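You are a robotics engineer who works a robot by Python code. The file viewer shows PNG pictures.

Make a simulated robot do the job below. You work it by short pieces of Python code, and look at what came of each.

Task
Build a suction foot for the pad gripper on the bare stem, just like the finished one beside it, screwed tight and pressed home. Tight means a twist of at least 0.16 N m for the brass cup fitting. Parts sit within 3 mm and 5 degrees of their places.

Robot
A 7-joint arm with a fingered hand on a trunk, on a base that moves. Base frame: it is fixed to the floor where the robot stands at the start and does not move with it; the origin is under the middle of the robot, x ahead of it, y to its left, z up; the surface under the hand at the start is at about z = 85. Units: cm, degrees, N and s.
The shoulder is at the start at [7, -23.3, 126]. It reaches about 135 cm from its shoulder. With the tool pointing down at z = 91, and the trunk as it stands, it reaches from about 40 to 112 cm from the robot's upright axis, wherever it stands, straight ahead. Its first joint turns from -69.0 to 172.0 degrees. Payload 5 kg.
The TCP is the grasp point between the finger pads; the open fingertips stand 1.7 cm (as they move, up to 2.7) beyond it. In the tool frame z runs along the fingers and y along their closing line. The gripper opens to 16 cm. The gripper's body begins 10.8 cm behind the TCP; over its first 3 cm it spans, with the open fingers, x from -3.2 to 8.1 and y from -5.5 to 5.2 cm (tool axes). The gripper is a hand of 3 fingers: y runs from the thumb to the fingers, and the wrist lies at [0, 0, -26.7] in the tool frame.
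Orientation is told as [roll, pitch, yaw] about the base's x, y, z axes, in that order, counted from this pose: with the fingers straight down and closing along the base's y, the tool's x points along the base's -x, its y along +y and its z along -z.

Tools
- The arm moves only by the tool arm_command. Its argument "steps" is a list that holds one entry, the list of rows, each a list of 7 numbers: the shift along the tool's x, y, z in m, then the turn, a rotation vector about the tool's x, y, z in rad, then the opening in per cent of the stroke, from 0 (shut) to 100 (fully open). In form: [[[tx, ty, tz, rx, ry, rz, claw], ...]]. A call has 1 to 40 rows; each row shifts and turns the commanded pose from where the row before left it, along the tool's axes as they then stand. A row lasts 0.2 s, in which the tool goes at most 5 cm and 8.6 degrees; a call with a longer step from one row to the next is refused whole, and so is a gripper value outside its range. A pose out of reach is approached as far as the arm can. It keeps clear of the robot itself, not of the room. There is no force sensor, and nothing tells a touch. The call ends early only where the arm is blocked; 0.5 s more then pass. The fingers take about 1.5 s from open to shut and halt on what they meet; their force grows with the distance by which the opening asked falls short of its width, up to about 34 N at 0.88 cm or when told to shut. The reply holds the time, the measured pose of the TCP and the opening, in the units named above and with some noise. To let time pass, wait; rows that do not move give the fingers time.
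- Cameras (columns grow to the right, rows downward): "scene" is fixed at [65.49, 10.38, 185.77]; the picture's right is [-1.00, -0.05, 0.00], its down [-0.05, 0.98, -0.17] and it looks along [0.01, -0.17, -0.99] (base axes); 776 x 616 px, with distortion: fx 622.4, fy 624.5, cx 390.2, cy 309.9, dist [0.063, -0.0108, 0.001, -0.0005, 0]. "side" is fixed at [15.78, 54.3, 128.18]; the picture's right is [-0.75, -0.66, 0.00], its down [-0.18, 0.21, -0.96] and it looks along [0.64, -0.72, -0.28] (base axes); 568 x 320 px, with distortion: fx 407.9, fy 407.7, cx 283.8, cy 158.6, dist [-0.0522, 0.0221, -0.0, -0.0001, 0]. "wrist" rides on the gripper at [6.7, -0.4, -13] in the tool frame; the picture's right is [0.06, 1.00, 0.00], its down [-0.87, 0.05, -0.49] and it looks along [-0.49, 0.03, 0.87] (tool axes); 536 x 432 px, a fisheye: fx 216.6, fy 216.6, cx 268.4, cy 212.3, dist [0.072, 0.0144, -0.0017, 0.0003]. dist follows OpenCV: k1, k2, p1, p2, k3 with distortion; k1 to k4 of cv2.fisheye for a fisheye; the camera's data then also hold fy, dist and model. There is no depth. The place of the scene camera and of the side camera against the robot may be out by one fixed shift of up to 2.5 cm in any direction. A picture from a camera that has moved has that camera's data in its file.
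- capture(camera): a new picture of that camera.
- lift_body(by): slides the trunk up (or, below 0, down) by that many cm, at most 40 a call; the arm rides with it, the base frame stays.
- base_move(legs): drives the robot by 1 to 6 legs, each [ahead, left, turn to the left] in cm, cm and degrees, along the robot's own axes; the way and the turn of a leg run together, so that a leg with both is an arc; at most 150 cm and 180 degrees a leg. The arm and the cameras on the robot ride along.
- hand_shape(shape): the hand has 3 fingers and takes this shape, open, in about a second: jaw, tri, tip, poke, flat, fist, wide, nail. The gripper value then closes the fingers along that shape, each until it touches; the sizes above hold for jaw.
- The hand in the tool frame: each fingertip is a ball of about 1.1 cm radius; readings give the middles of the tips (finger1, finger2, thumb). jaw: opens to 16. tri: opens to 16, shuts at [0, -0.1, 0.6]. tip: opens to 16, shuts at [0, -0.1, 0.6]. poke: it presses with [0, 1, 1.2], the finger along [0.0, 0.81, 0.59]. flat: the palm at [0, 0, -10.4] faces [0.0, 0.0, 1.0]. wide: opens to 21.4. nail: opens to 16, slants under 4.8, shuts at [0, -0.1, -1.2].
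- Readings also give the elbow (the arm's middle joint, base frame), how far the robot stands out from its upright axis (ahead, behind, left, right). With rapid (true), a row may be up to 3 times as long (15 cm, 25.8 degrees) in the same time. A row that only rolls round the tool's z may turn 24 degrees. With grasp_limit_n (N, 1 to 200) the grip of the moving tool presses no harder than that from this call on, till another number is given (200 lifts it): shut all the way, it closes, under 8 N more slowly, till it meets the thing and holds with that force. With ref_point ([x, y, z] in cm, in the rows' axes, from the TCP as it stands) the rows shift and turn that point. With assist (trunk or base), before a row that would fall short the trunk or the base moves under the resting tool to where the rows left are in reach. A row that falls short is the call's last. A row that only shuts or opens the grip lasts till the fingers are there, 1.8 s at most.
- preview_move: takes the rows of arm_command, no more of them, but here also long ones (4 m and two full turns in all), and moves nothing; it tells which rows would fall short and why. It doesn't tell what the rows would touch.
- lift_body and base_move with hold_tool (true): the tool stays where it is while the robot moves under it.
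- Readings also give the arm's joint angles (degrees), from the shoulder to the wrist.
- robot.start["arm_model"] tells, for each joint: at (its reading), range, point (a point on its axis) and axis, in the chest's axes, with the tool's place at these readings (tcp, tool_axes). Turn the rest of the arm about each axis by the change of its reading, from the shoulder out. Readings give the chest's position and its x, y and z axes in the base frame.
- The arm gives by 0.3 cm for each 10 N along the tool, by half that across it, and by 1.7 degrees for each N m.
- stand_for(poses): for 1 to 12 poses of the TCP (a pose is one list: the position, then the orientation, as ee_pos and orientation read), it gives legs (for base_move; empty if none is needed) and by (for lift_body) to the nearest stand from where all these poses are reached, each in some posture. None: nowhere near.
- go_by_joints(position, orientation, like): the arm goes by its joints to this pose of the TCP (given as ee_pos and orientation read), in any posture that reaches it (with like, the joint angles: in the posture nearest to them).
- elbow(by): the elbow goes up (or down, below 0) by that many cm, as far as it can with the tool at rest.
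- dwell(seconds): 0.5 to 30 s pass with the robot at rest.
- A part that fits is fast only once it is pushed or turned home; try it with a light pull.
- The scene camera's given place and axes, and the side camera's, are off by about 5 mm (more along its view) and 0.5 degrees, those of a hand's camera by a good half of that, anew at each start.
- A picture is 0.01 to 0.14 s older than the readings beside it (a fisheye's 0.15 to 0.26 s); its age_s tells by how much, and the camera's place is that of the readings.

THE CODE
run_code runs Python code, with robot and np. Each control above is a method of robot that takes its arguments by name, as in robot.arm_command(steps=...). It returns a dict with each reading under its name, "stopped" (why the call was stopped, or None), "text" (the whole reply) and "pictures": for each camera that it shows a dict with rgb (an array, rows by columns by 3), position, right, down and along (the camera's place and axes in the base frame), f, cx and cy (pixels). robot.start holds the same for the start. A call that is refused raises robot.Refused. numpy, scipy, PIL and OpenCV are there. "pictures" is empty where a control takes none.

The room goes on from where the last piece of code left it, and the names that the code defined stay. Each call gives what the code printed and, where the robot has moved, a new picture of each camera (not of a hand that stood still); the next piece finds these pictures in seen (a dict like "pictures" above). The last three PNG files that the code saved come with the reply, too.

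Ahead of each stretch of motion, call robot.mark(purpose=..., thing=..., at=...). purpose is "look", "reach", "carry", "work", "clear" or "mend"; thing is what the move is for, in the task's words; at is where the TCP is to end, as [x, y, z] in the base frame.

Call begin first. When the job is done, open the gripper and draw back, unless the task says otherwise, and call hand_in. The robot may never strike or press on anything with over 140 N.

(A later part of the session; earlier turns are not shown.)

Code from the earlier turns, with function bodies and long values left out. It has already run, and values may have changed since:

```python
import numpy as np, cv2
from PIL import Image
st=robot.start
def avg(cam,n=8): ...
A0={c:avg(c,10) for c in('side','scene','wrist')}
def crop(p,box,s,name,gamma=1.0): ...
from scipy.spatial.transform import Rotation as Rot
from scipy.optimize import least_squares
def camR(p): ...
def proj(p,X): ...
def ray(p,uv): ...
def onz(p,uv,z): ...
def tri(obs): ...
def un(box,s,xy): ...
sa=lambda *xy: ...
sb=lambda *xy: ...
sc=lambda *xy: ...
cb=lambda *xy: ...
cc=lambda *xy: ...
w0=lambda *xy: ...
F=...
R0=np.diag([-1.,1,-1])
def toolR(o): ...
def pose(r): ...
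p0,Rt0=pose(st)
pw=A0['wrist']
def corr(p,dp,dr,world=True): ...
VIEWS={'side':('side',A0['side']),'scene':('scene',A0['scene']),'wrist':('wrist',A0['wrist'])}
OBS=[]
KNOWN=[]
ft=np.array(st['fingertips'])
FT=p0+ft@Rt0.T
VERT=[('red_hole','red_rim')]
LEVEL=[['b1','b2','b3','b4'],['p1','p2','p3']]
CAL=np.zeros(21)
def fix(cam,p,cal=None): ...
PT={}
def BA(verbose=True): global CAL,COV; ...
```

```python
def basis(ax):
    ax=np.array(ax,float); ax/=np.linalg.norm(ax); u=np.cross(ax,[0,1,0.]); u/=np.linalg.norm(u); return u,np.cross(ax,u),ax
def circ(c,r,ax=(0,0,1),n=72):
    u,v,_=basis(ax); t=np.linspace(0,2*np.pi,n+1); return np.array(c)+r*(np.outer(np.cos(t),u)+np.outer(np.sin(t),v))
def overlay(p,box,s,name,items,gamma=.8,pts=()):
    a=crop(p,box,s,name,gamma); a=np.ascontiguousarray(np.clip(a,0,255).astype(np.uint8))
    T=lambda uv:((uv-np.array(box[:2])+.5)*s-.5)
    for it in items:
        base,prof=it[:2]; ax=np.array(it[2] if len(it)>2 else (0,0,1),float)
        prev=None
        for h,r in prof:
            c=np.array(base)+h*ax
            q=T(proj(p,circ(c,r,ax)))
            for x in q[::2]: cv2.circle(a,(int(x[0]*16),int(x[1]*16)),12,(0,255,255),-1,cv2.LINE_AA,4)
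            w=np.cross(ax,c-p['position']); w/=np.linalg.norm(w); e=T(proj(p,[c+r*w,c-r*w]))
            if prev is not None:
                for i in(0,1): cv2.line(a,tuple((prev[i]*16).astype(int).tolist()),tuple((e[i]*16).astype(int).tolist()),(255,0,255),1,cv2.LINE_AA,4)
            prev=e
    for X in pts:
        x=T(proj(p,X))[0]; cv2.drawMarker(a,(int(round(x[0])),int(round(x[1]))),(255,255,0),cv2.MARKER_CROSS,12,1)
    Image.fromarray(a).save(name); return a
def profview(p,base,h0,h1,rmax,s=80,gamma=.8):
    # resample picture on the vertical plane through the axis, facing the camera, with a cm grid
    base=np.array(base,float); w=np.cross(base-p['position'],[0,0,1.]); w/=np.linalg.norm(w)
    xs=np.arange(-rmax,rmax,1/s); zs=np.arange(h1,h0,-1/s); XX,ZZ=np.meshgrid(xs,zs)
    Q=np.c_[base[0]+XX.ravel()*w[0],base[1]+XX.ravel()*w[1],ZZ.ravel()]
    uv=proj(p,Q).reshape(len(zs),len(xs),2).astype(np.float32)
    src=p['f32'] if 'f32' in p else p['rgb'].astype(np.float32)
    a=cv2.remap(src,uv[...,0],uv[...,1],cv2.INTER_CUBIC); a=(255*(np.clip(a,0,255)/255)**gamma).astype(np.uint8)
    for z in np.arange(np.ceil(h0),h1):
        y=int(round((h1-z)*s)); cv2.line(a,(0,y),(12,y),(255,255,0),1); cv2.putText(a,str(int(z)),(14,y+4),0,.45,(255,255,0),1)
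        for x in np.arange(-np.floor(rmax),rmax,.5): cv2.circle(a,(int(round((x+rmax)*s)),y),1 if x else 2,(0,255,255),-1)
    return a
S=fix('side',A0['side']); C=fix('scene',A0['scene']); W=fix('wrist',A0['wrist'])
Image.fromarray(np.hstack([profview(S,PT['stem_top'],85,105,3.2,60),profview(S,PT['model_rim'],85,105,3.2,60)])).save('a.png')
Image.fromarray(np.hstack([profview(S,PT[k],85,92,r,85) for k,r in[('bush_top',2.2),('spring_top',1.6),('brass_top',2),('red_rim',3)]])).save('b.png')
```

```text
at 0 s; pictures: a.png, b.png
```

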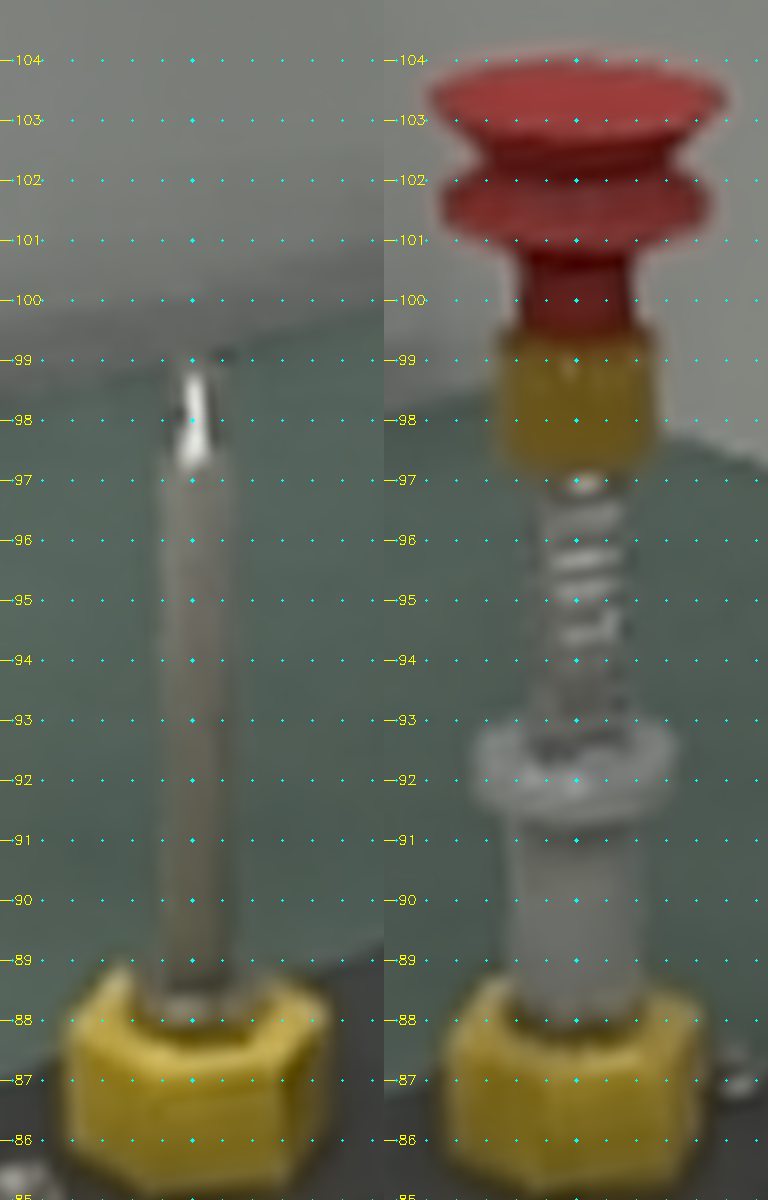

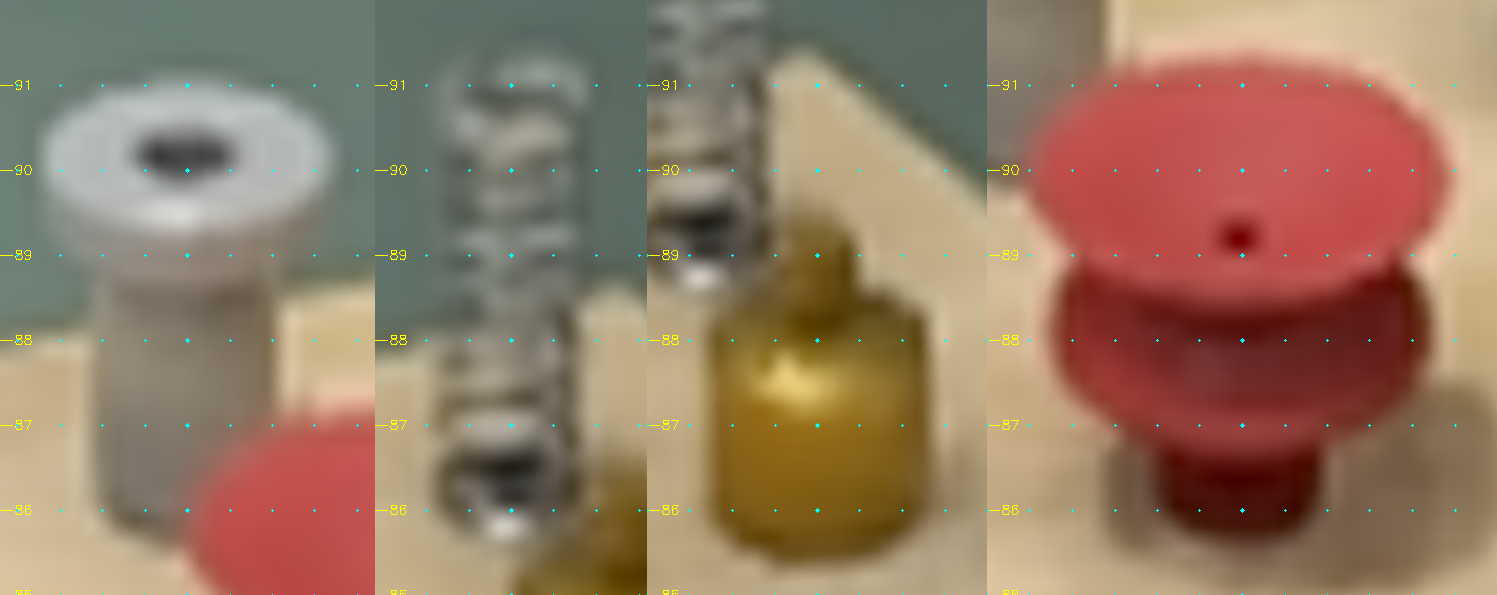

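```python
from scipy.interpolate import CubicSpline, PchipInterpolator
CMD=dict(p=p0.copy(),yaw=0.0,R=Rt0.copy(),w=16.0)
def Rof(yaw,tilt=(0,0)): return Rot.from_euler('xyz',[tilt[0],tilt[1],0],degrees=True).as_matrix()@Rot.from_euler('z',yaw,degrees=True).as_matrix()@R0
def rows_from(poses,start=None):
    p,R=(CMD['p'],CMD['R']) if start is None else start; rows=[]
    for q,Rq,w in poses:
        rows.append([*(R.T@(np.array(q)-p)/100).tolist(),*Rot.from_matrix(R.T@Rq).as_rotvec().tolist(),float(np.clip(w/16*100,0,100))]); p,R=np.array(q,float),Rq
    return rows
def ease(n):
    t=np.arange(1,n+1)/n; return 0.5*(0.5-0.5*np.cos(np.pi*t))+0.5*(t*t*(3-2*t))
def curve(pts,rad=3.0):
    # polyline with rounded corners
    pts=[np.array(p,float) for p in pts]; out=[pts[0]]
    for a,b,c in zip(pts[:-2],pts[1:-1],pts[2:]):
        r=min(rad,np.linalg.norm(b-a)*(0.9 if a is pts[0] else .5),np.linalg.norm(c-b)*(0.9 if c is pts[-1] else .5))
        s=b+(a-b)/np.linalg.norm(a-b)*r; e=b+(c-b)/np.linalg.norm(c-b)*r
        for t in np.linspace(0,1,20): out.append((1-t)**2*s+2*t*(1-t)*b+t*t*e)
    out.append(pts[-1]); out=np.array(out); L=np.r_[0,np.cumsum(np.linalg.norm(np.diff(out,axis=0),axis=1))]
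    return out,L
def plan(pts,yaw=None,w=None,v=3.5,rad=3.0,n=None,yspan=(0,1),wspan=(0,1),tilt=(0,0),frm=None):
    f=CMD if frm is None else frm
    yaw=f['yaw'] if yaw is None else yaw; w=f['w'] if w is None else w
    c,L=curve([f['p']]+list(pts),rad)
    if n is None: n=max(2,int(np.ceil(max(1.55*L[-1]/v,1.55*abs(yaw-f['yaw'])/8.0/(yspan[1]-yspan[0])))))
    s=ease(n); P=np.stack([np.interp(s*L[-1],L,c[:,i]) for i in range(3)],1) if L[-1]>1e-9 else np.tile(c[-1],(n,1))
    d0=Rot.from_matrix(f['R']@Rof(f['yaw']).T).as_rotvec(); d1=Rot.from_matrix(Rof(0,tilt)@Rof(0).T).as_rotvec()
    out=[]
    for i in range(n):
        a=np.clip((s[i]-yspan[0])/(yspan[1]-yspan[0]),0,1); b=np.clip(((i+1)/n-wspan[0])/(wspan[1]-wspan[0]),0,1)
        y=f['yaw']+a*(yaw-f['yaw'])
        out.append((P[i],Rot.from_rotvec(d0+(d1-d0)*s[i]).as_matrix()@Rof(y),f['w']+b*(w-f['w']),y))
    return out
def endof(pl): return dict(p=pl[-1][0],R=pl[-1][1],w=pl[-1][2],yaw=pl[-1][3])
LOG=[]
def run(pl,**kw):
    global last
    r=robot.arm_command(steps=[rows_from([x[:3] for x in pl])],**kw)
    CMD.update(endof(pl)); last=r; LOG.append((dict(CMD),{k:v for k,v in r.items() if k!='pictures'}))
    print('t',r['t'],'stopped',r['stopped'],'| cmd',CMD['p'],'yaw %.1f w %.2f'%(CMD['yaw'],CMD['w']),'| ee',r['ee_pos'],r['orientation'],'w',r['width'],'\n  tips',r['fingertips'],'j',r['joint angles'])
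    return r
def prev(pl):
    r=robot.preview_move(steps=[rows_from([x[:3] for x in pl])]); print(r['text']); return r
pl=[(np.array(p,float),Rof(y),6,y) for p,y in [((70,0,96),0),((70,0,89.8),0),((70,0,97),0),((54.4,-26.8,104),0),((54.4,-26.8,92),0),((54.4,-26.8,104),0),((62.8,-14.3,90),-20),((54.4,-26.8,104),0),((58.6,-10.4,88),0),((54.4,-26.8,101),100),((54.4,-26.8,100),200),((54.4,-26.8,100),100),((54.4,-26.8,100),0),((54.4,-26.8,100),-60),((63,3.5,89),0)]]
r=prev(pl); print({k:v for k,v in r.items() if k!='text'})
```

```text
every row is in reach
fingertips at the last pose, as now bent (base frame): [[61.4, 12.6, 88.3], [64.4, 12.6, 88.3], [62.9, -5.6, 88.6]]
{'stopped': None, 'every row is in reach': '', 'fingertips at the last pose, as now bent (base frame)': [[61.4, 12.6, 88.3], [64.4, 12.6, 88.3], [62.9, -5.6, 88.6]], 'pictures': {}}
at 0 s; pictures: scene, wrist, side
```

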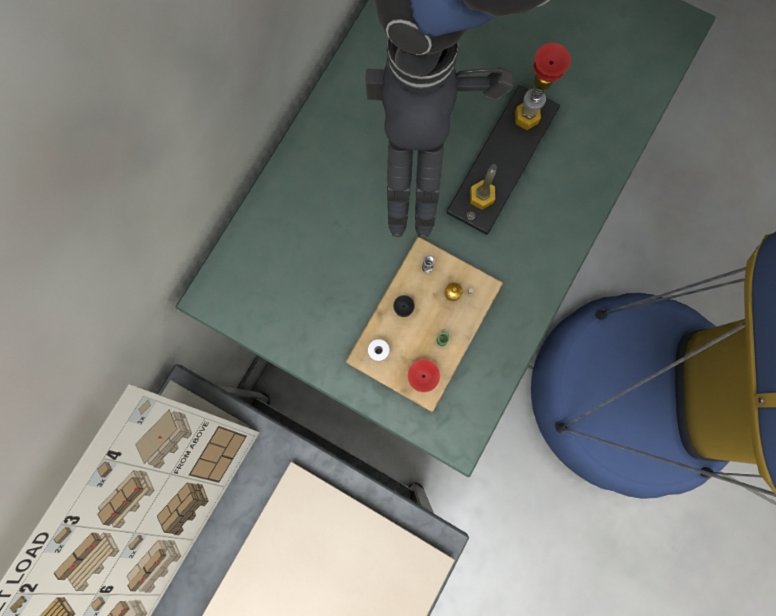

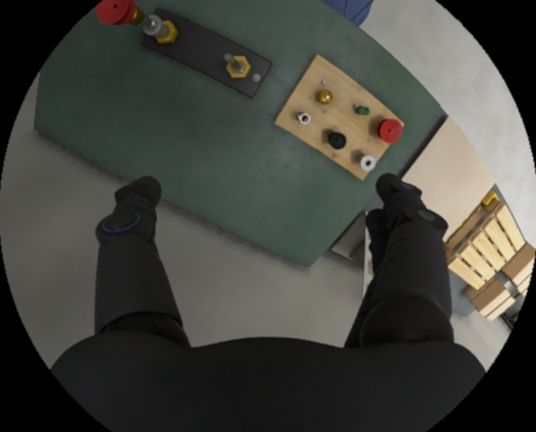

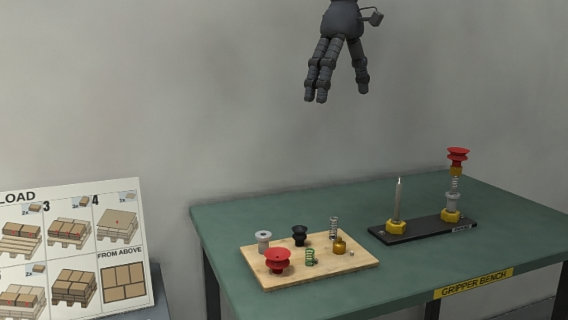

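```python
robot.mark(purpose='reach',thing='grey guide bush',at=[70.0,-0.25,89.8])
r=run(plan([(70.04,-0.25,101),(70.04,-0.25,94.5)],w=5.4,rad=6,wspan=(0,.8)))
A1={c:avg(c,6) for c in('side','scene','wrist')}; r1=r
W=fix('wrist',A1['wrist'])
overlay(W,(0,0,536,330),2.6,'a.png',[],pts=[PT[k] for k in PT])
crop(A1['side'],(215,150,365,290),7,'b.png',.7)
```

```text
t 4.0 stopped None | cmd [70.04 -0.25 94.5 ] yaw 0.0 w 5.40 | ee [69.8, -0.17, 94.49] [0.1, 0.0, 0.0] w 5.34 
  tips [[1.52, 3.67, 0.68], [-1.56, 3.62, 0.69], [0.07, -3.91, 0.47]] j [116.9, 17.4, -120.5, 109.5, -61.2, 17.0, 89.5]
at 4 s; pictures: scene, wrist, side, a.png, b.png
```

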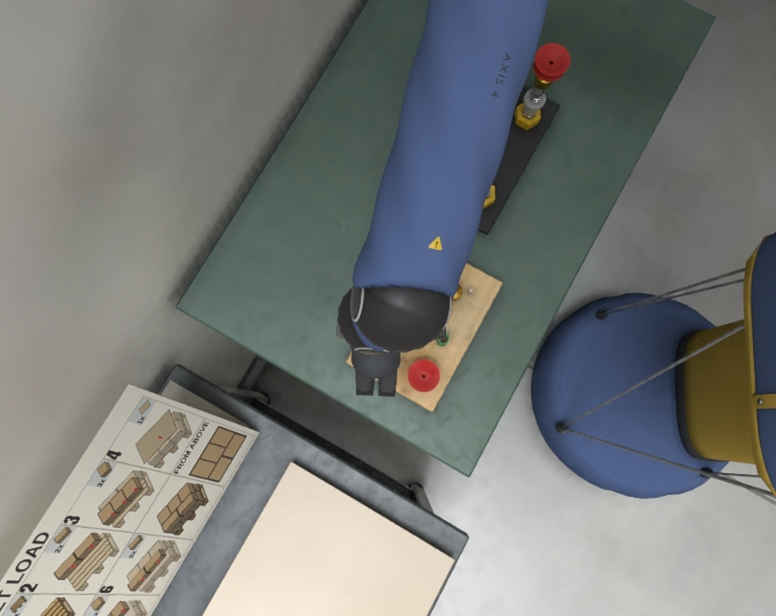

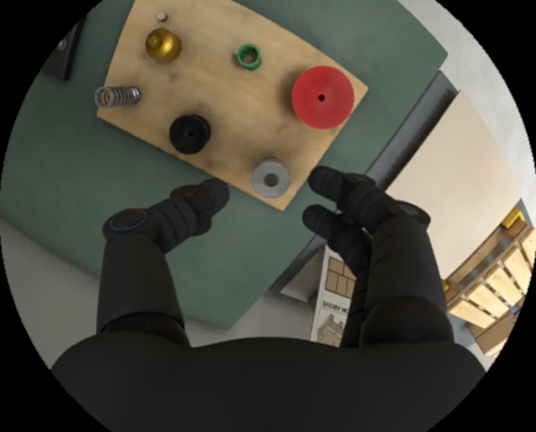

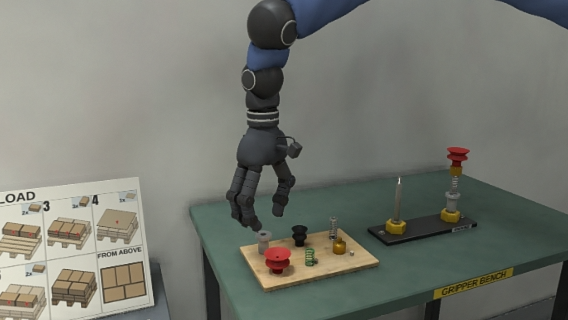

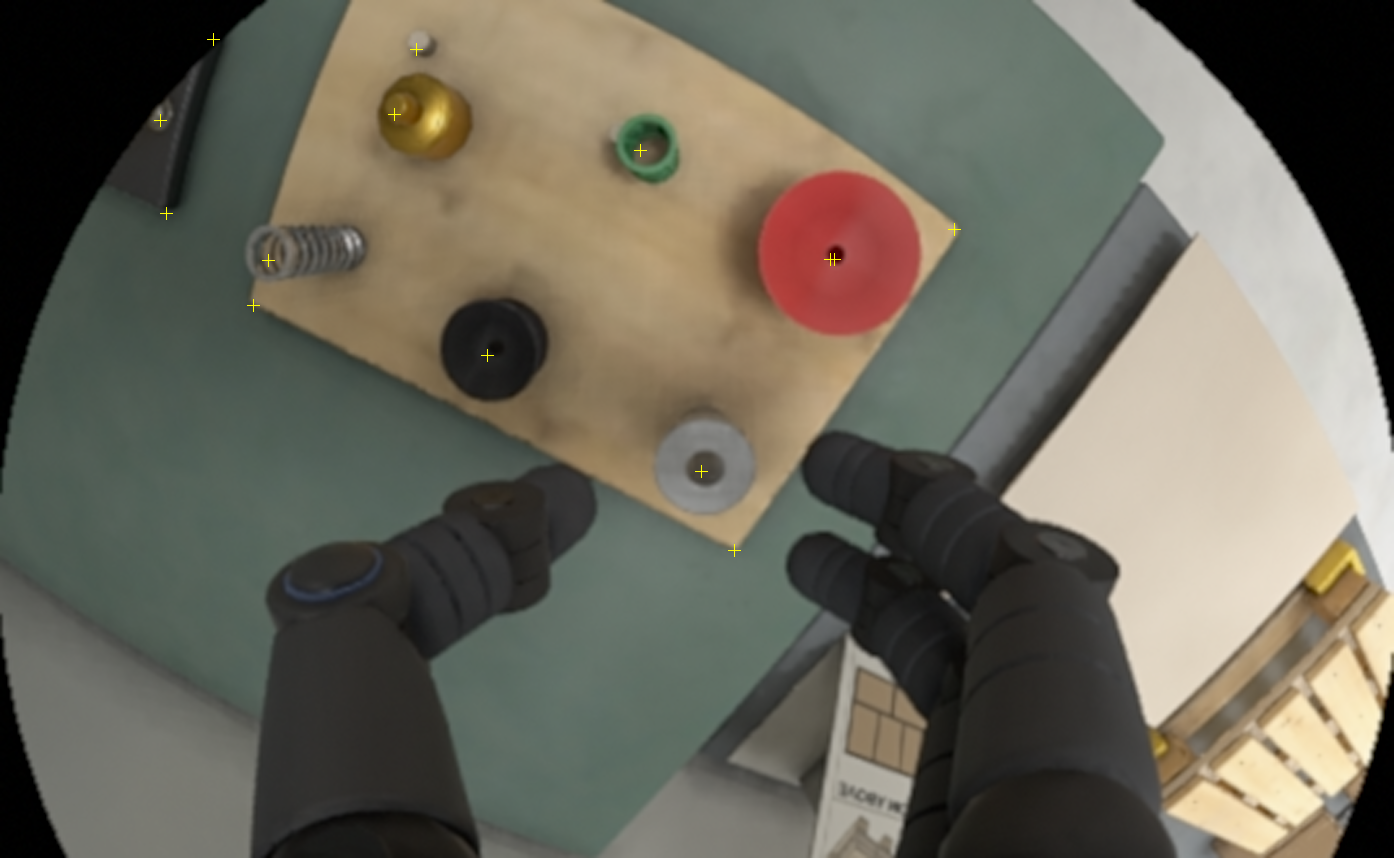

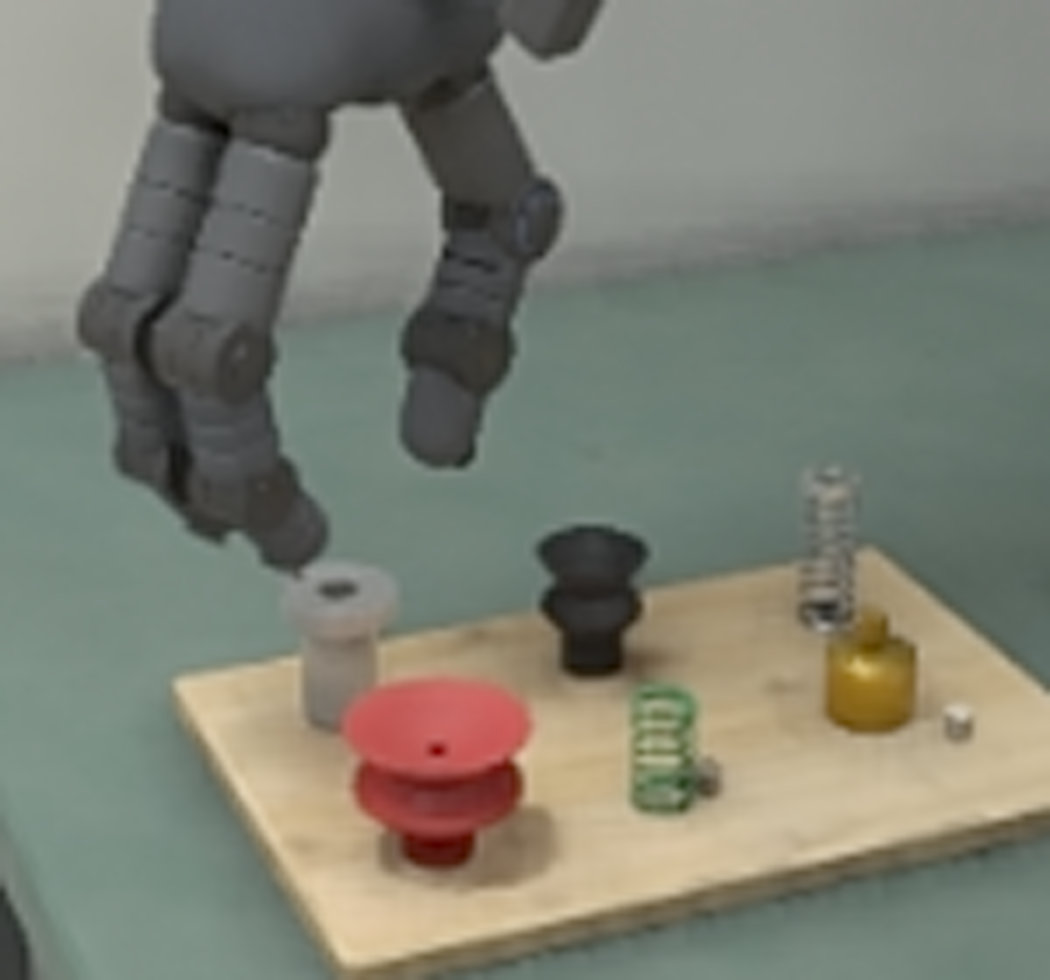

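```python
from scipy.ndimage import map_coordinates, gaussian_filter
p1_,Rt1=pose(r1); print('cam in tool',Rt1.T@(A1['wrist']['position']-p1_), A1['wrist']['position'],A1['wrist']['along'].tolist(),A1['wrist']['right'].tolist()); print(r1['text'])
def ortho(p,c,half,s=80,gamma=.8,grid=True):
    xs=np.arange(-half,half+1e-9,1/s); YY,XX=np.meshgrid(xs,xs)  # right=+y, down=+x
    Q=np.c_[c[0]+XX.ravel(),c[1]+YY.ravel(),np.full(XX.size,c[2])]
    uv=proj(p,Q).reshape(len(xs),len(xs),2).astype(np.float32)
    src=p['f32'] if 'f32' in p else p['rgb'].astype(np.float32)
    a=cv2.remap(src,uv[...,0],uv[...,1],cv2.INTER_CUBIC); a=(255*(np.clip(a,0,255)/255)**gamma).astype(np.uint8)
    m=len(xs)//2
    if grid: cv2.drawMarker(a,(m,m),(255,255,0),cv2.MARKER_CROSS,14,1)
    return a
def fitcirc(p,c,r,search=.3,arc=(0,360),fixr=False,it=3,ax=(0,0,1),ret=False):
    src=p['f32'] if 'f32' in p else p['rgb'].astype(np.float32); c=np.array(c,float); r0=r
    arcs=[arc] if np.ndim(arc)==1 else arc
    th=np.radians(np.concatenate([np.arange(a,b,4) for a,b in arcs])); D=np.c_[np.cos(th),np.sin(th),0*th]
    for k in range(it):
        ds=np.linspace(-search,search,61); Q=c+D[:,None,:]*(r+ds)[None,:,None]
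        uv=proj(p,Q.reshape(-1,3)); v=np.stack([map_coordinates(src[...,j],[uv[:,1],uv[:,0]],order=3,mode='nearest') for j in range(3)],-1).reshape(len(th),61,3)
        g=np.linalg.norm(np.gradient(gaussian_filter(v,(0.7,1.5,0)),axis=1),axis=2); i=g[:,2:-2].argmax(1)+2
        E=c+D*(r+ds[i])[:,None]
        f=lambda x:np.hypot(E[:,0]-x[0],E[:,1]-x[1])-(r0 if fixr else x[2])
        s=least_squares(f,[c[0],c[1],r],loss='cauchy',f_scale=.02); c[:2]=s.x[:2]; r=r0 if fixr else s.x[2]; search=max(search*.7,.12)
    return c,r,float(np.median(np.abs(f(s.x))))
for nm,V in[('scene',fix('scene',A0['scene'])),('w0',fix('wrist',A0['wrist'])),('w1',fix('wrist',A1['wrist']))]:
    for k,rr in[('bush_top',1.7),('bush_top',.63),('red_rim',2.5),('red_hole',.28),('black_rim',1.65)]:
        c,r_,e=fitcirc(V,PT[k],rr); print(nm,k,c,'r %.3f e %.3f'%(r_,e),c-PT[k])
W=fix('wrist',A1['wrist'])
crop(W,(85,0,285,125),7,'a.png')
crop(W,(180,55,380,245),6,'b.png',.6)
```

```text
cam in tool [  6.69  -0.36 -13.1 ] [ 63.11  -0.55 107.59] [0.4891, 0.0306, -0.8716] [-0.0603, 0.9982, 0.0013]
t: 4.0
ee_pos: [69.8, -0.17, 94.49]
orientation: [0.1, 0.0, 0.0]
width: 5.34
shape: jaw
fingertips: [[1.52, 3.67, 0.68], [-1.56, 3.62, 0.69], [0.07, -3.91, 0.47]]
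joint angles: [116.9, 17.4, -120.5, 109.5, -61.2, 17.0, 89.5]
elbow: [56.53, -36.96, 148.81]
joints allow a turn about the tool's z of: [80.0, -270.0]
trunk travel left (down, up): [-65.0, 29.0]
robot x, y, heading: [0.18, -0.09, 0.1]
stands out: [74.6, 28.0, 28.0, 46.2]
chest position: [0.55, -0.35, 125.9]
chest axes: [[1.0, 0.0, -0.0048], [0.0, 1.0, 0.0024], [0.0048, -0.0024, 1.0]]
scene bush_top [70.05 -0.1  90.18] r 1.648 e 0.006 [ 0.01 -0.02  0.  ]
scene bush_top [70.07 -0.1  90.18] r 0.623 e 0.009 [ 0.02 -0.02  0.  ]
scene red_rim [62.93  3.5  89.89] r 2.458 e 0.012 [0.01 0.   0.  ]
scene red_hole [62.94  3.52 89.25] r 0.243 e 0.005 [0.02 0.02 0.  ]
scene black_rim [66.46 -7.23 89.84] r 1.659 e 0.015 [0.02 0.01 0.  ]
w0 bush_top [70.11 -0.06 90.18] r 1.651 e 0.035 [0.07 0.02 0.  ]
w0 bush_top [70.04 -0.08 90.18] r 0.543 e 0.015 [-0.    0.01  0.  ]
w0 red_rim [62.97  3.55 89.89] r 2.526 e 0.038 [0.05 0.06 0.  ]
w0 red_hole [62.94  3.49 89.25] r 0.222 e 0.011 [ 0.01 -0.01  0.  ]
w0 black_rim [66.47 -7.23 89.84] r 1.639 e 0.019 [0.03 0.   0.  ]
w1 bush_top [69.99  0.02 90.18] r 1.707 e 0.011 [-0.05  0.1   0.  ]
w1 bush_top [69.95  0.05 90.18] r 0.637 e 0.009 [-0.09  0.13  0.  ]
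w1 red_rim [62.76  3.71 89.89] r 2.522 e 0.012 [-0.16  0.22  0.  ]
w1 red_hole [62.77  3.69 89.25] r 0.261 e 0.005 [-0.16  0.19  0.  ]
w1 black_rim [66.33 -7.22 89.84] r 1.690 e 0.008 [-0.12  0.02  0.  ]
at 4 s; pictures: a.png, b.png
```

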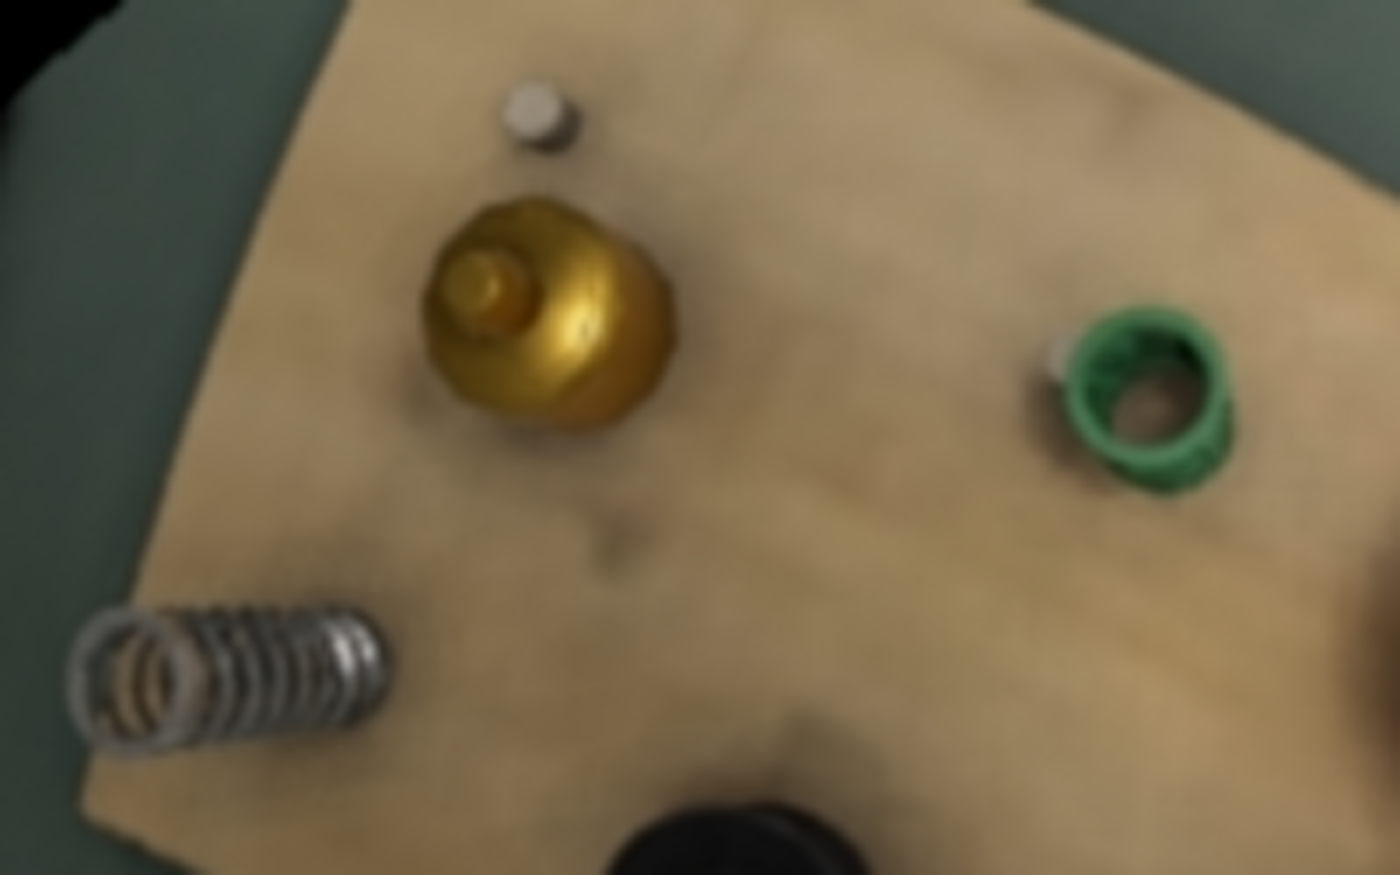

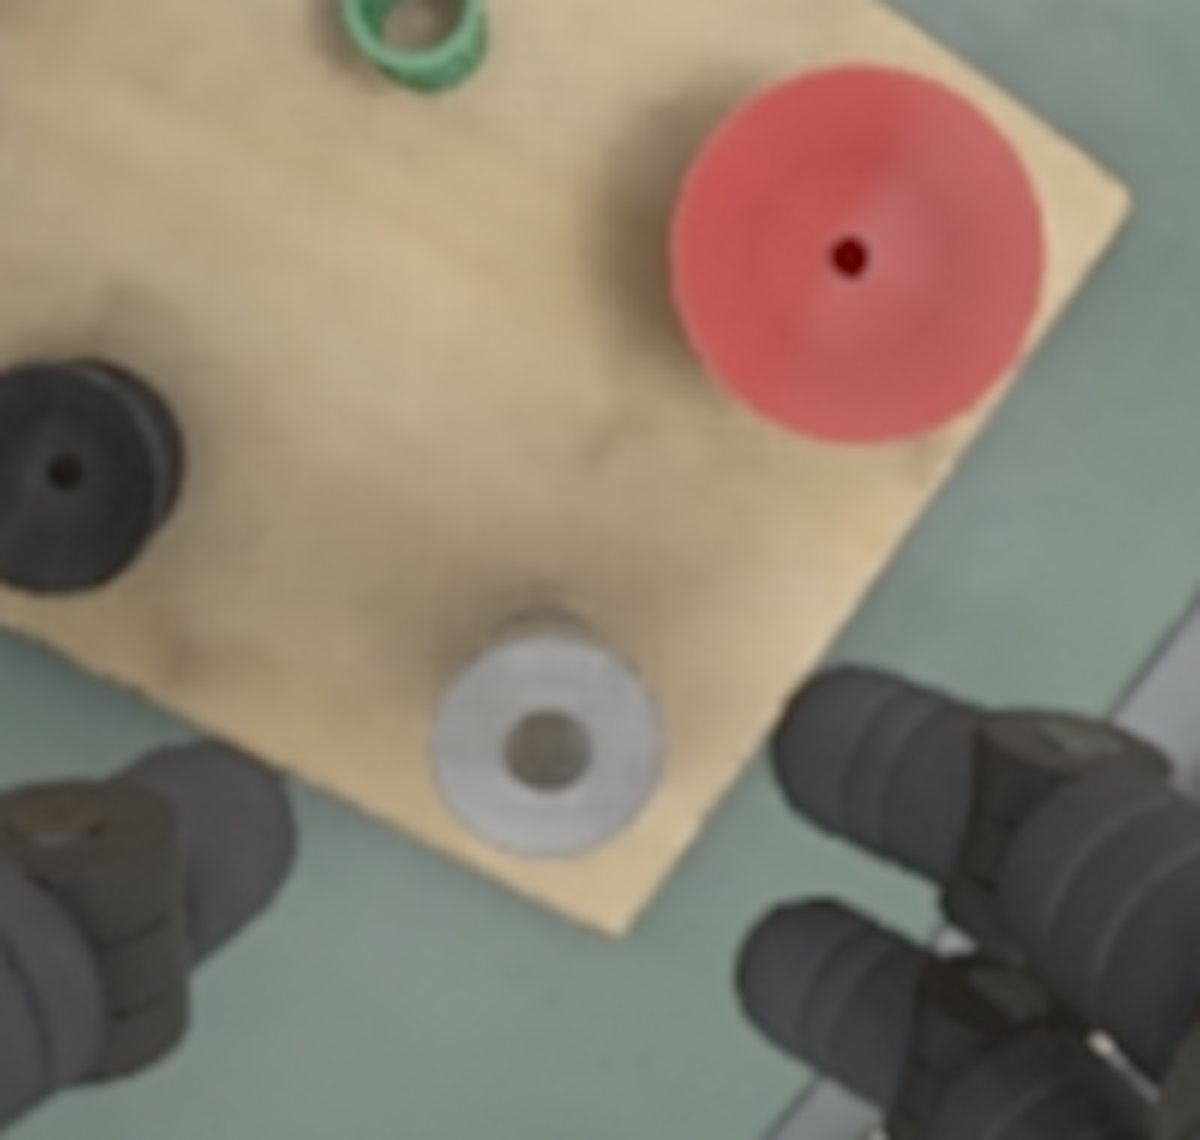

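```python
VIEWS['w1']=('wrist',A1['wrist'])
W=fix('wrist',A1['wrist'])
def setobs(k,v,uv,s):
    global OBS
    OBS[:]=[o for o in OBS if not(o[0]==k and o[1]==v)]+[(k,v,np.array(uv,float),s)]
for v in('scene','wrist','w1'):
    V=fix(*VIEWS[v])
    for k,rr in[('bush_top',1.68),('red_rim',2.5),('red_hole',.25),('black_rim',1.67)]:
        if v=='wrist' and k=='bush_top': rr=.58
        c,r_,e=fitcirc(V,PT[k],rr); setobs(k,v,proj(V,c)[0],.2 if k!='black_rim' else .4)
wa=lambda *xy: un((85,0),7,xy); wb=lambda *xy: un((180,55),6,xy)
for k,uv,s in[('peg_top',wa(534,113),.3),('brass_top',wa(471,283),.4),('green_top',wa(1145,384),.3),('spring_top',wa(131,681),.4),('b1',wa(76,808),.7),('b3',wb(1137,197),.7),('b4',wb(621,940),.7)]: setobs(k,'w1',uv,s)
# the tips are not perfect balls: weigh them lightly
KNOWN[:]=[(a,b,c,(2.5 if b=='wrist' else d)) for a,b,c,d in KNOWN]
BA()
CT=np.array([6.66,-0.37,-13.02])
RC=camR(A0['wrist'])@Rt0; RC1=camR(A1['wrist'])@Rt1
print(np.degrees(Rot.from_matrix(RC.T@RC1).as_rotvec()))
np.set_printoptions(precision=4); print(RC,RC1); np.set_printoptions(precision=2)
```

```text
cal [[1.95, -1.39, -0.12], [-0.02, -0.17, -0.22], [0.3, 0.07, -0.3], [0.15, 0.06, 0.21], [0.76, 0.06, 0.13], [-0.13, 0.31, -0.02], [-0.01, -0.4, -0.02]]
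cost 23.7550422232071
b1           [ 64.44 -19.29  86.27] [0.1  0.11 0.13]
b2           [ 50.38 -12.17  86.27] [0.1  0.11 0.13]
b3           [60.98  9.03 86.26] [0.1  0.11 0.13]
b4           [75.16  1.91 86.28] [0.11 0.11 0.13]
black_rim    [66.38 -7.07 90.04] [0.09 0.1  0.13]
brass_top    [ 58.48 -10.17  89.49] [0.09 0.1  0.12]
bush_top     [69.96  0.06 90.39] [0.09 0.09 0.12]
green_top    [59.95 -2.33 89.42] [0.09 0.1  0.13]
model_rim    [ 47.12 -40.98 103.36] [0.12 0.15 0.15]
p1           [ 59.86 -23.96  85.98] [0.11 0.11 0.14]
p2           [ 53.06 -20.53  85.99] [0.11 0.12 0.14]
p3           [ 41.46 -43.37  86.  ] [0.15 0.16 0.14]
peg_top      [ 55.66 -10.55  87.11] [0.09 0.1  0.13]
red_hole     [62.84  3.67 89.43] [0.09 0.1  0.13]
red_rim      [62.84  3.66 90.13] [0.09 0.1  0.13]
screw        [ 55.95 -23.29  86.45] [0.11 0.12 0.15]
spring_top   [ 62.76 -14.15  91.04] [0.09 0.1  0.12]
stem_top     [ 54.38 -26.62  98.97] [0.09 0.1  0.13]
side rms 0.24 [('known', [-0.3, 0.3]), ('known', [-0.4, -0.1]), ('known', [-0.2, -0.9])]
scene rms 0.14 [('known', [-0.1, 0.2]), ('known', [-0.2, -0.3])]
wrist rms 0.70 [('known', [-1.2, -2.6]), ('known', [-1.3, -2.1]), ('known', [-2.0, -0.3])]
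w1 rms 0.23 []
[-0.   -0.11 -0.16]
[[ 0.0631  0.998   0.0005]
 [-0.8691  0.0552 -0.4916]
 [-0.4907  0.0306  0.8708]] [[ 0.0603  0.9982  0.0005]
 [-0.8701  0.0528 -0.49  ]
 [-0.4891  0.0291  0.8717]]
at 4 s; pictures: none, as the robot has not moved
```

```python
REL=[(Rt0.T@(A0['wrist']['position']-p0),camR(A0['wrist'])@Rt0),(Rt1.T@(A1['wrist']['position']-p1_),camR(A1['wrist'])@Rt1)]
def addrel(r,pw):
    global CT,RC
    p,R=pose(r); REL.append((R.T@(pw['position']-p),camR(pw)@R))
    CT=np.mean([x[0] for x in REL],0); RC=Rot.from_matrix([x[1] for x in REL]).mean().as_matrix()
CT=np.array([6.67,-0.37,-13.02]); RC=Rot.from_matrix([x[1] for x in REL]).mean().as_matrix()
def tcp(pw):
    R=camR(pw).T@RC; return np.array(pw['position'])-R@CT,R
def eul(R): return Rot.from_matrix(R@R0.T).as_euler('xyz',degrees=True)
def sync(pw):
    p,R=tcp(pw); y=eul(R)[2]; y+=360*np.round((CMD['yaw']-y)/360); CMD.update(p=p,R=R,yaw=y); print('sync',p,eul(R))
def grip(w,**kw): return run([(CMD['p'],CMD['R'],w,CMD['yaw'])],**kw)
def look(n=6,cams=('side','scene','wrist')):
    A={c:avg(c,n) for c in cams}; addrel(last,A['wrist']); p,R=tcp(A['wrist']); A['p'],A['R'],A['r']=p,R,last; print('tcp by camera',p,eul(R)); return A
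sync(A1['wrist'])
r=run(plan([(69.96,-0.06,92.5),(69.96,-0.06,90.58)],yaw=0,w=4.8,v=1.5,rad=1.5))
pw=robot.capture(camera='wrist')['pictures']['wrist']; addrel(r,pw); pq,Rq=tcp(pw); print(pq,eul(Rq))
if np.abs(pq-CMD['p']).max()<.15:
    r=grip(0,grasp_limit_n=10)
A2=look()
crop(A2['wrist'],(180,120,380,280),6,'a.png',.6)
crop(A2['side'],(225,195,315,285),11,'b.png',.7)
```

```text
sync [69.77 -0.17 94.56] [ 0.1   0.05 -0.08]
t 5.5 stopped None | cmd [69.96 -0.06 90.58] yaw 0.0 w 4.80 | ee [70.02, -0.1, 90.5] [0.1, 0.0, 0.0] w 4.84 
  tips [[1.48, 3.42, 0.68], [-1.51, 3.4, 0.56], [0.04, -3.59, 0.45]] j [113.8, 16.8, -121.3, 108.5, -60.4, 14.1, 89.1]
[70.08 -0.14 90.48] [0.11 0.07 0.06]
t 6.9 stopped None | cmd [69.96 -0.06 90.58] yaw 0.0 w 0.00 | ee [70.01, -0.1, 90.49] [0.1, 0.0, 0.0] w 2.47 
  tips [[1.56, 2.09, 0.57], [-1.5, 2.07, 0.62], [-0.06, -2.52, 0.51]] j [113.7, 16.8, -121.3, 108.5, -60.4, 14.1, 89.1]
tcp by camera [70.05 -0.14 90.48] [0.11 0.06 0.05]
at 7 s; pictures: scene, wrist, side, a.png, b.png
```

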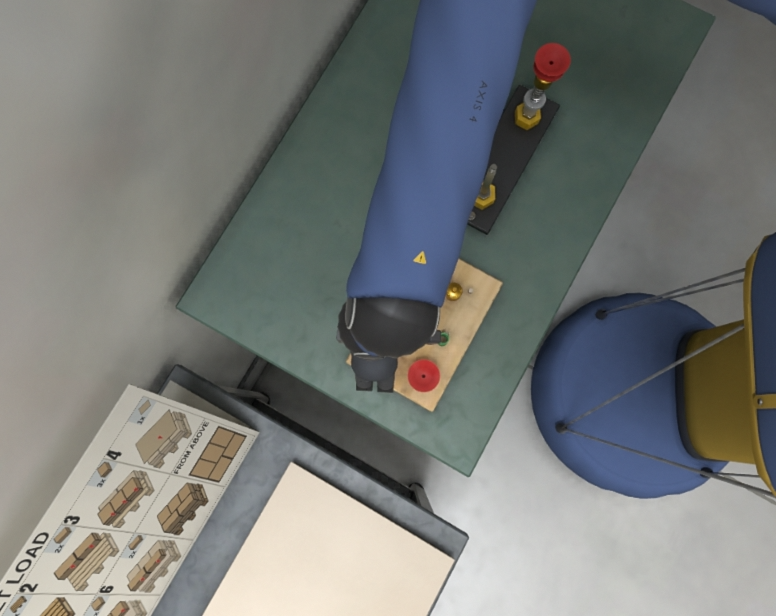

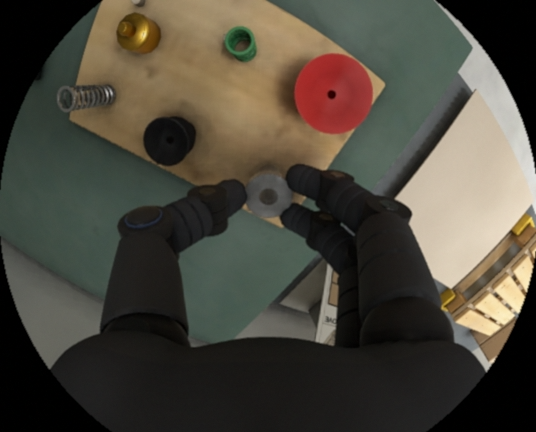

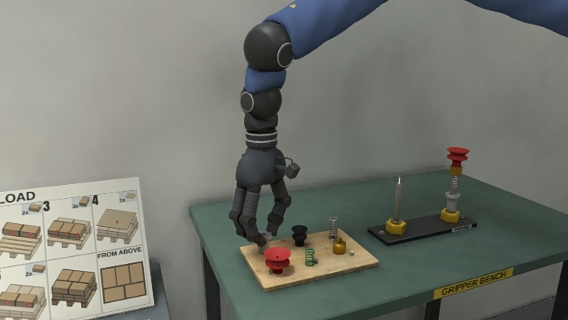

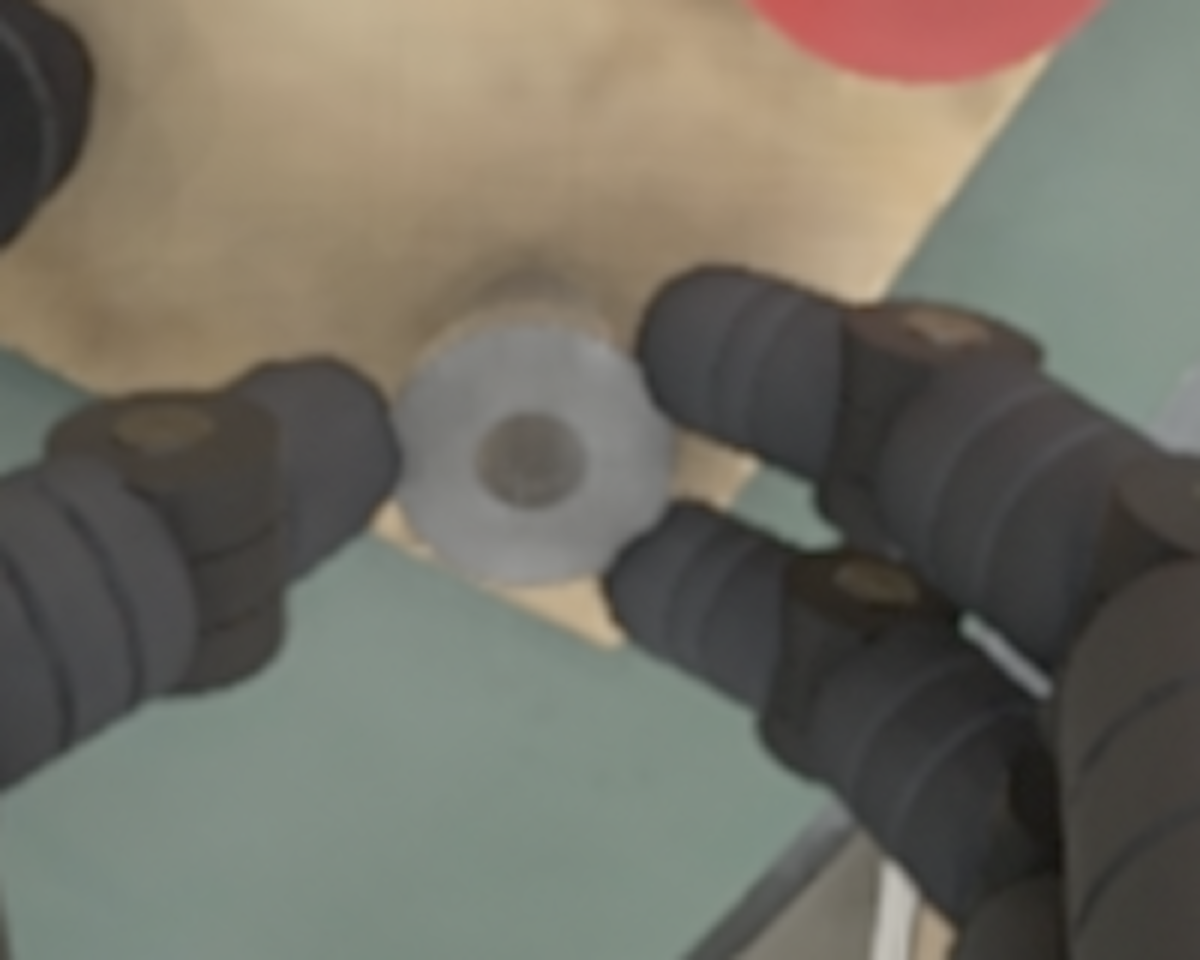

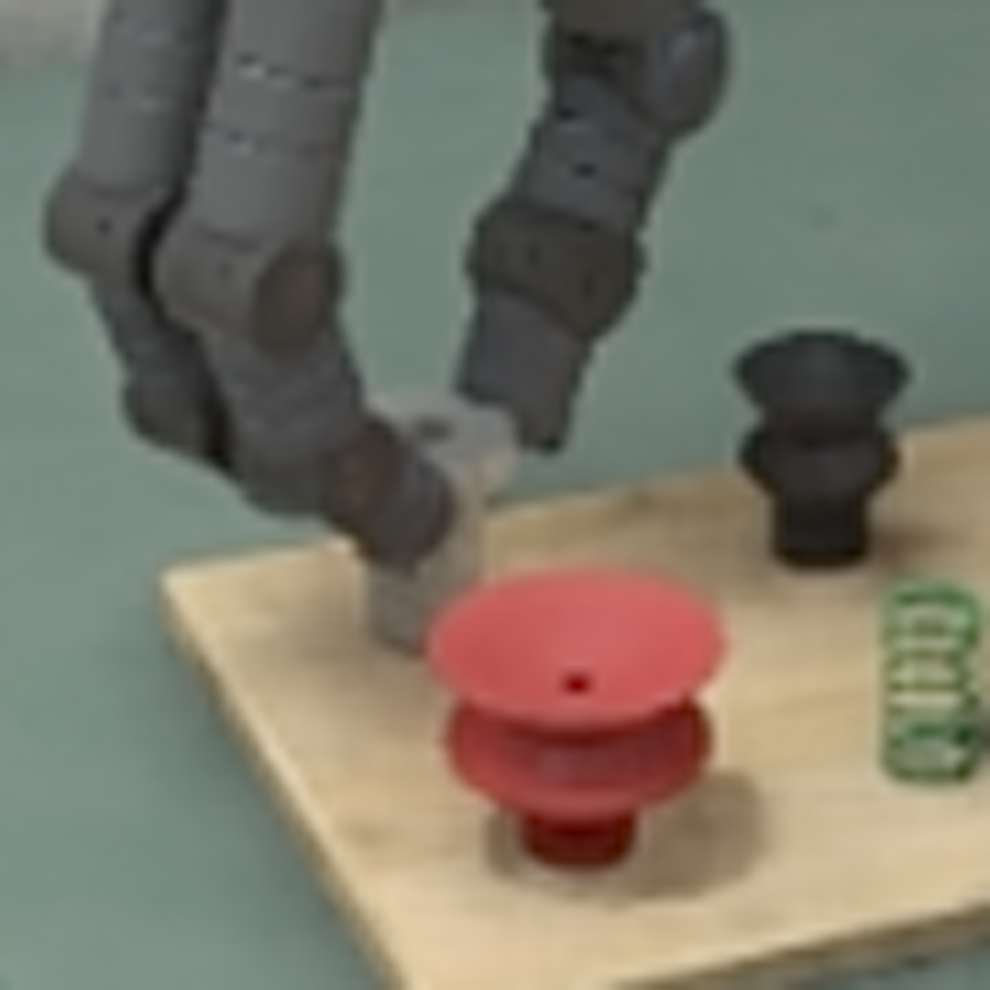

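```python
VIEWS['w2']=('wrist',A2['wrist']); W=fix('wrist',A2['wrist'])
for k,rr in[('bush_top',.63),('red_rim',2.5),('red_hole',.25),('black_rim',1.67)]:
    c,r_,e=fitcirc(W,PT[k],rr,search=.2); print(k,c,'r %.3f e %.3f'%(r_,e),c-PT[k])
    if k!='bush_top': setobs(k,'w2',proj(W,c)[0],.2 if k!='black_rim' else .4)
    else: bush_in=A2['R'].T@(c-A2['p']); print('bush top in tool',bush_in)
sync(A2['wrist'])
robot.mark(purpose='carry',thing='grey guide bush onto the bare stem',at=[54.4,-26.7,92.7])
p=CMD['p']
r=run(plan([(p[0],p[1],98),(56.5,-23,106.5),(54.38,-26.68,106.5),(54.38,-26.68,104.2)],yaw=0,v=3.5,rad=4))
A3=look(8)
W=fix('wrist',A3['wrist']); S=fix('side',A3['side'])
crop(A3['wrist'],(200,110,340,240),8,'a.png',.6)
Image.fromarray(profview(S,PT['stem_top'],95,107,4.5,85)).save('b.png')
```

```text
bush_top [69.94 -0.18 90.39] r 0.615 e 0.008 [-0.02 -0.23  0.  ]
bush top in tool [ 0.11 -0.04  0.08]
red_rim [62.99  3.35 90.13] r 2.448 e 0.015 [ 0.15 -0.32  0.  ]
red_hole [62.63  4.65 89.43] r 1.096 e 0.012 [-0.2   0.98  0.  ]
black_rim [66.48 -7.18 90.04] r 1.648 e 0.008 [ 0.1 -0.1  0. ]
sync [70.05 -0.14 90.48] [0.11 0.06 0.05]
t 10.8 stopped None | cmd [ 54.38 -26.68 104.2 ] yaw 0.0 w 0.00 | ee [54.39, -26.71, 104.33] [-0.3, 0.0, -0.1] w 2.43 
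  tips [[1.56, 2.09, 0.57], [-1.5, 2.07, 0.62], [-0.05, -2.4, 0.37]] j [135.2, 48.8, -125.5, 135.6, -70.9, 20.0, 81.0]
tcp by camera [ 54.29 -26.66 104.35] [-0.22 -0.04 -0.04]
at 11 s; pictures: scene, wrist, side, a.png, b.png
```

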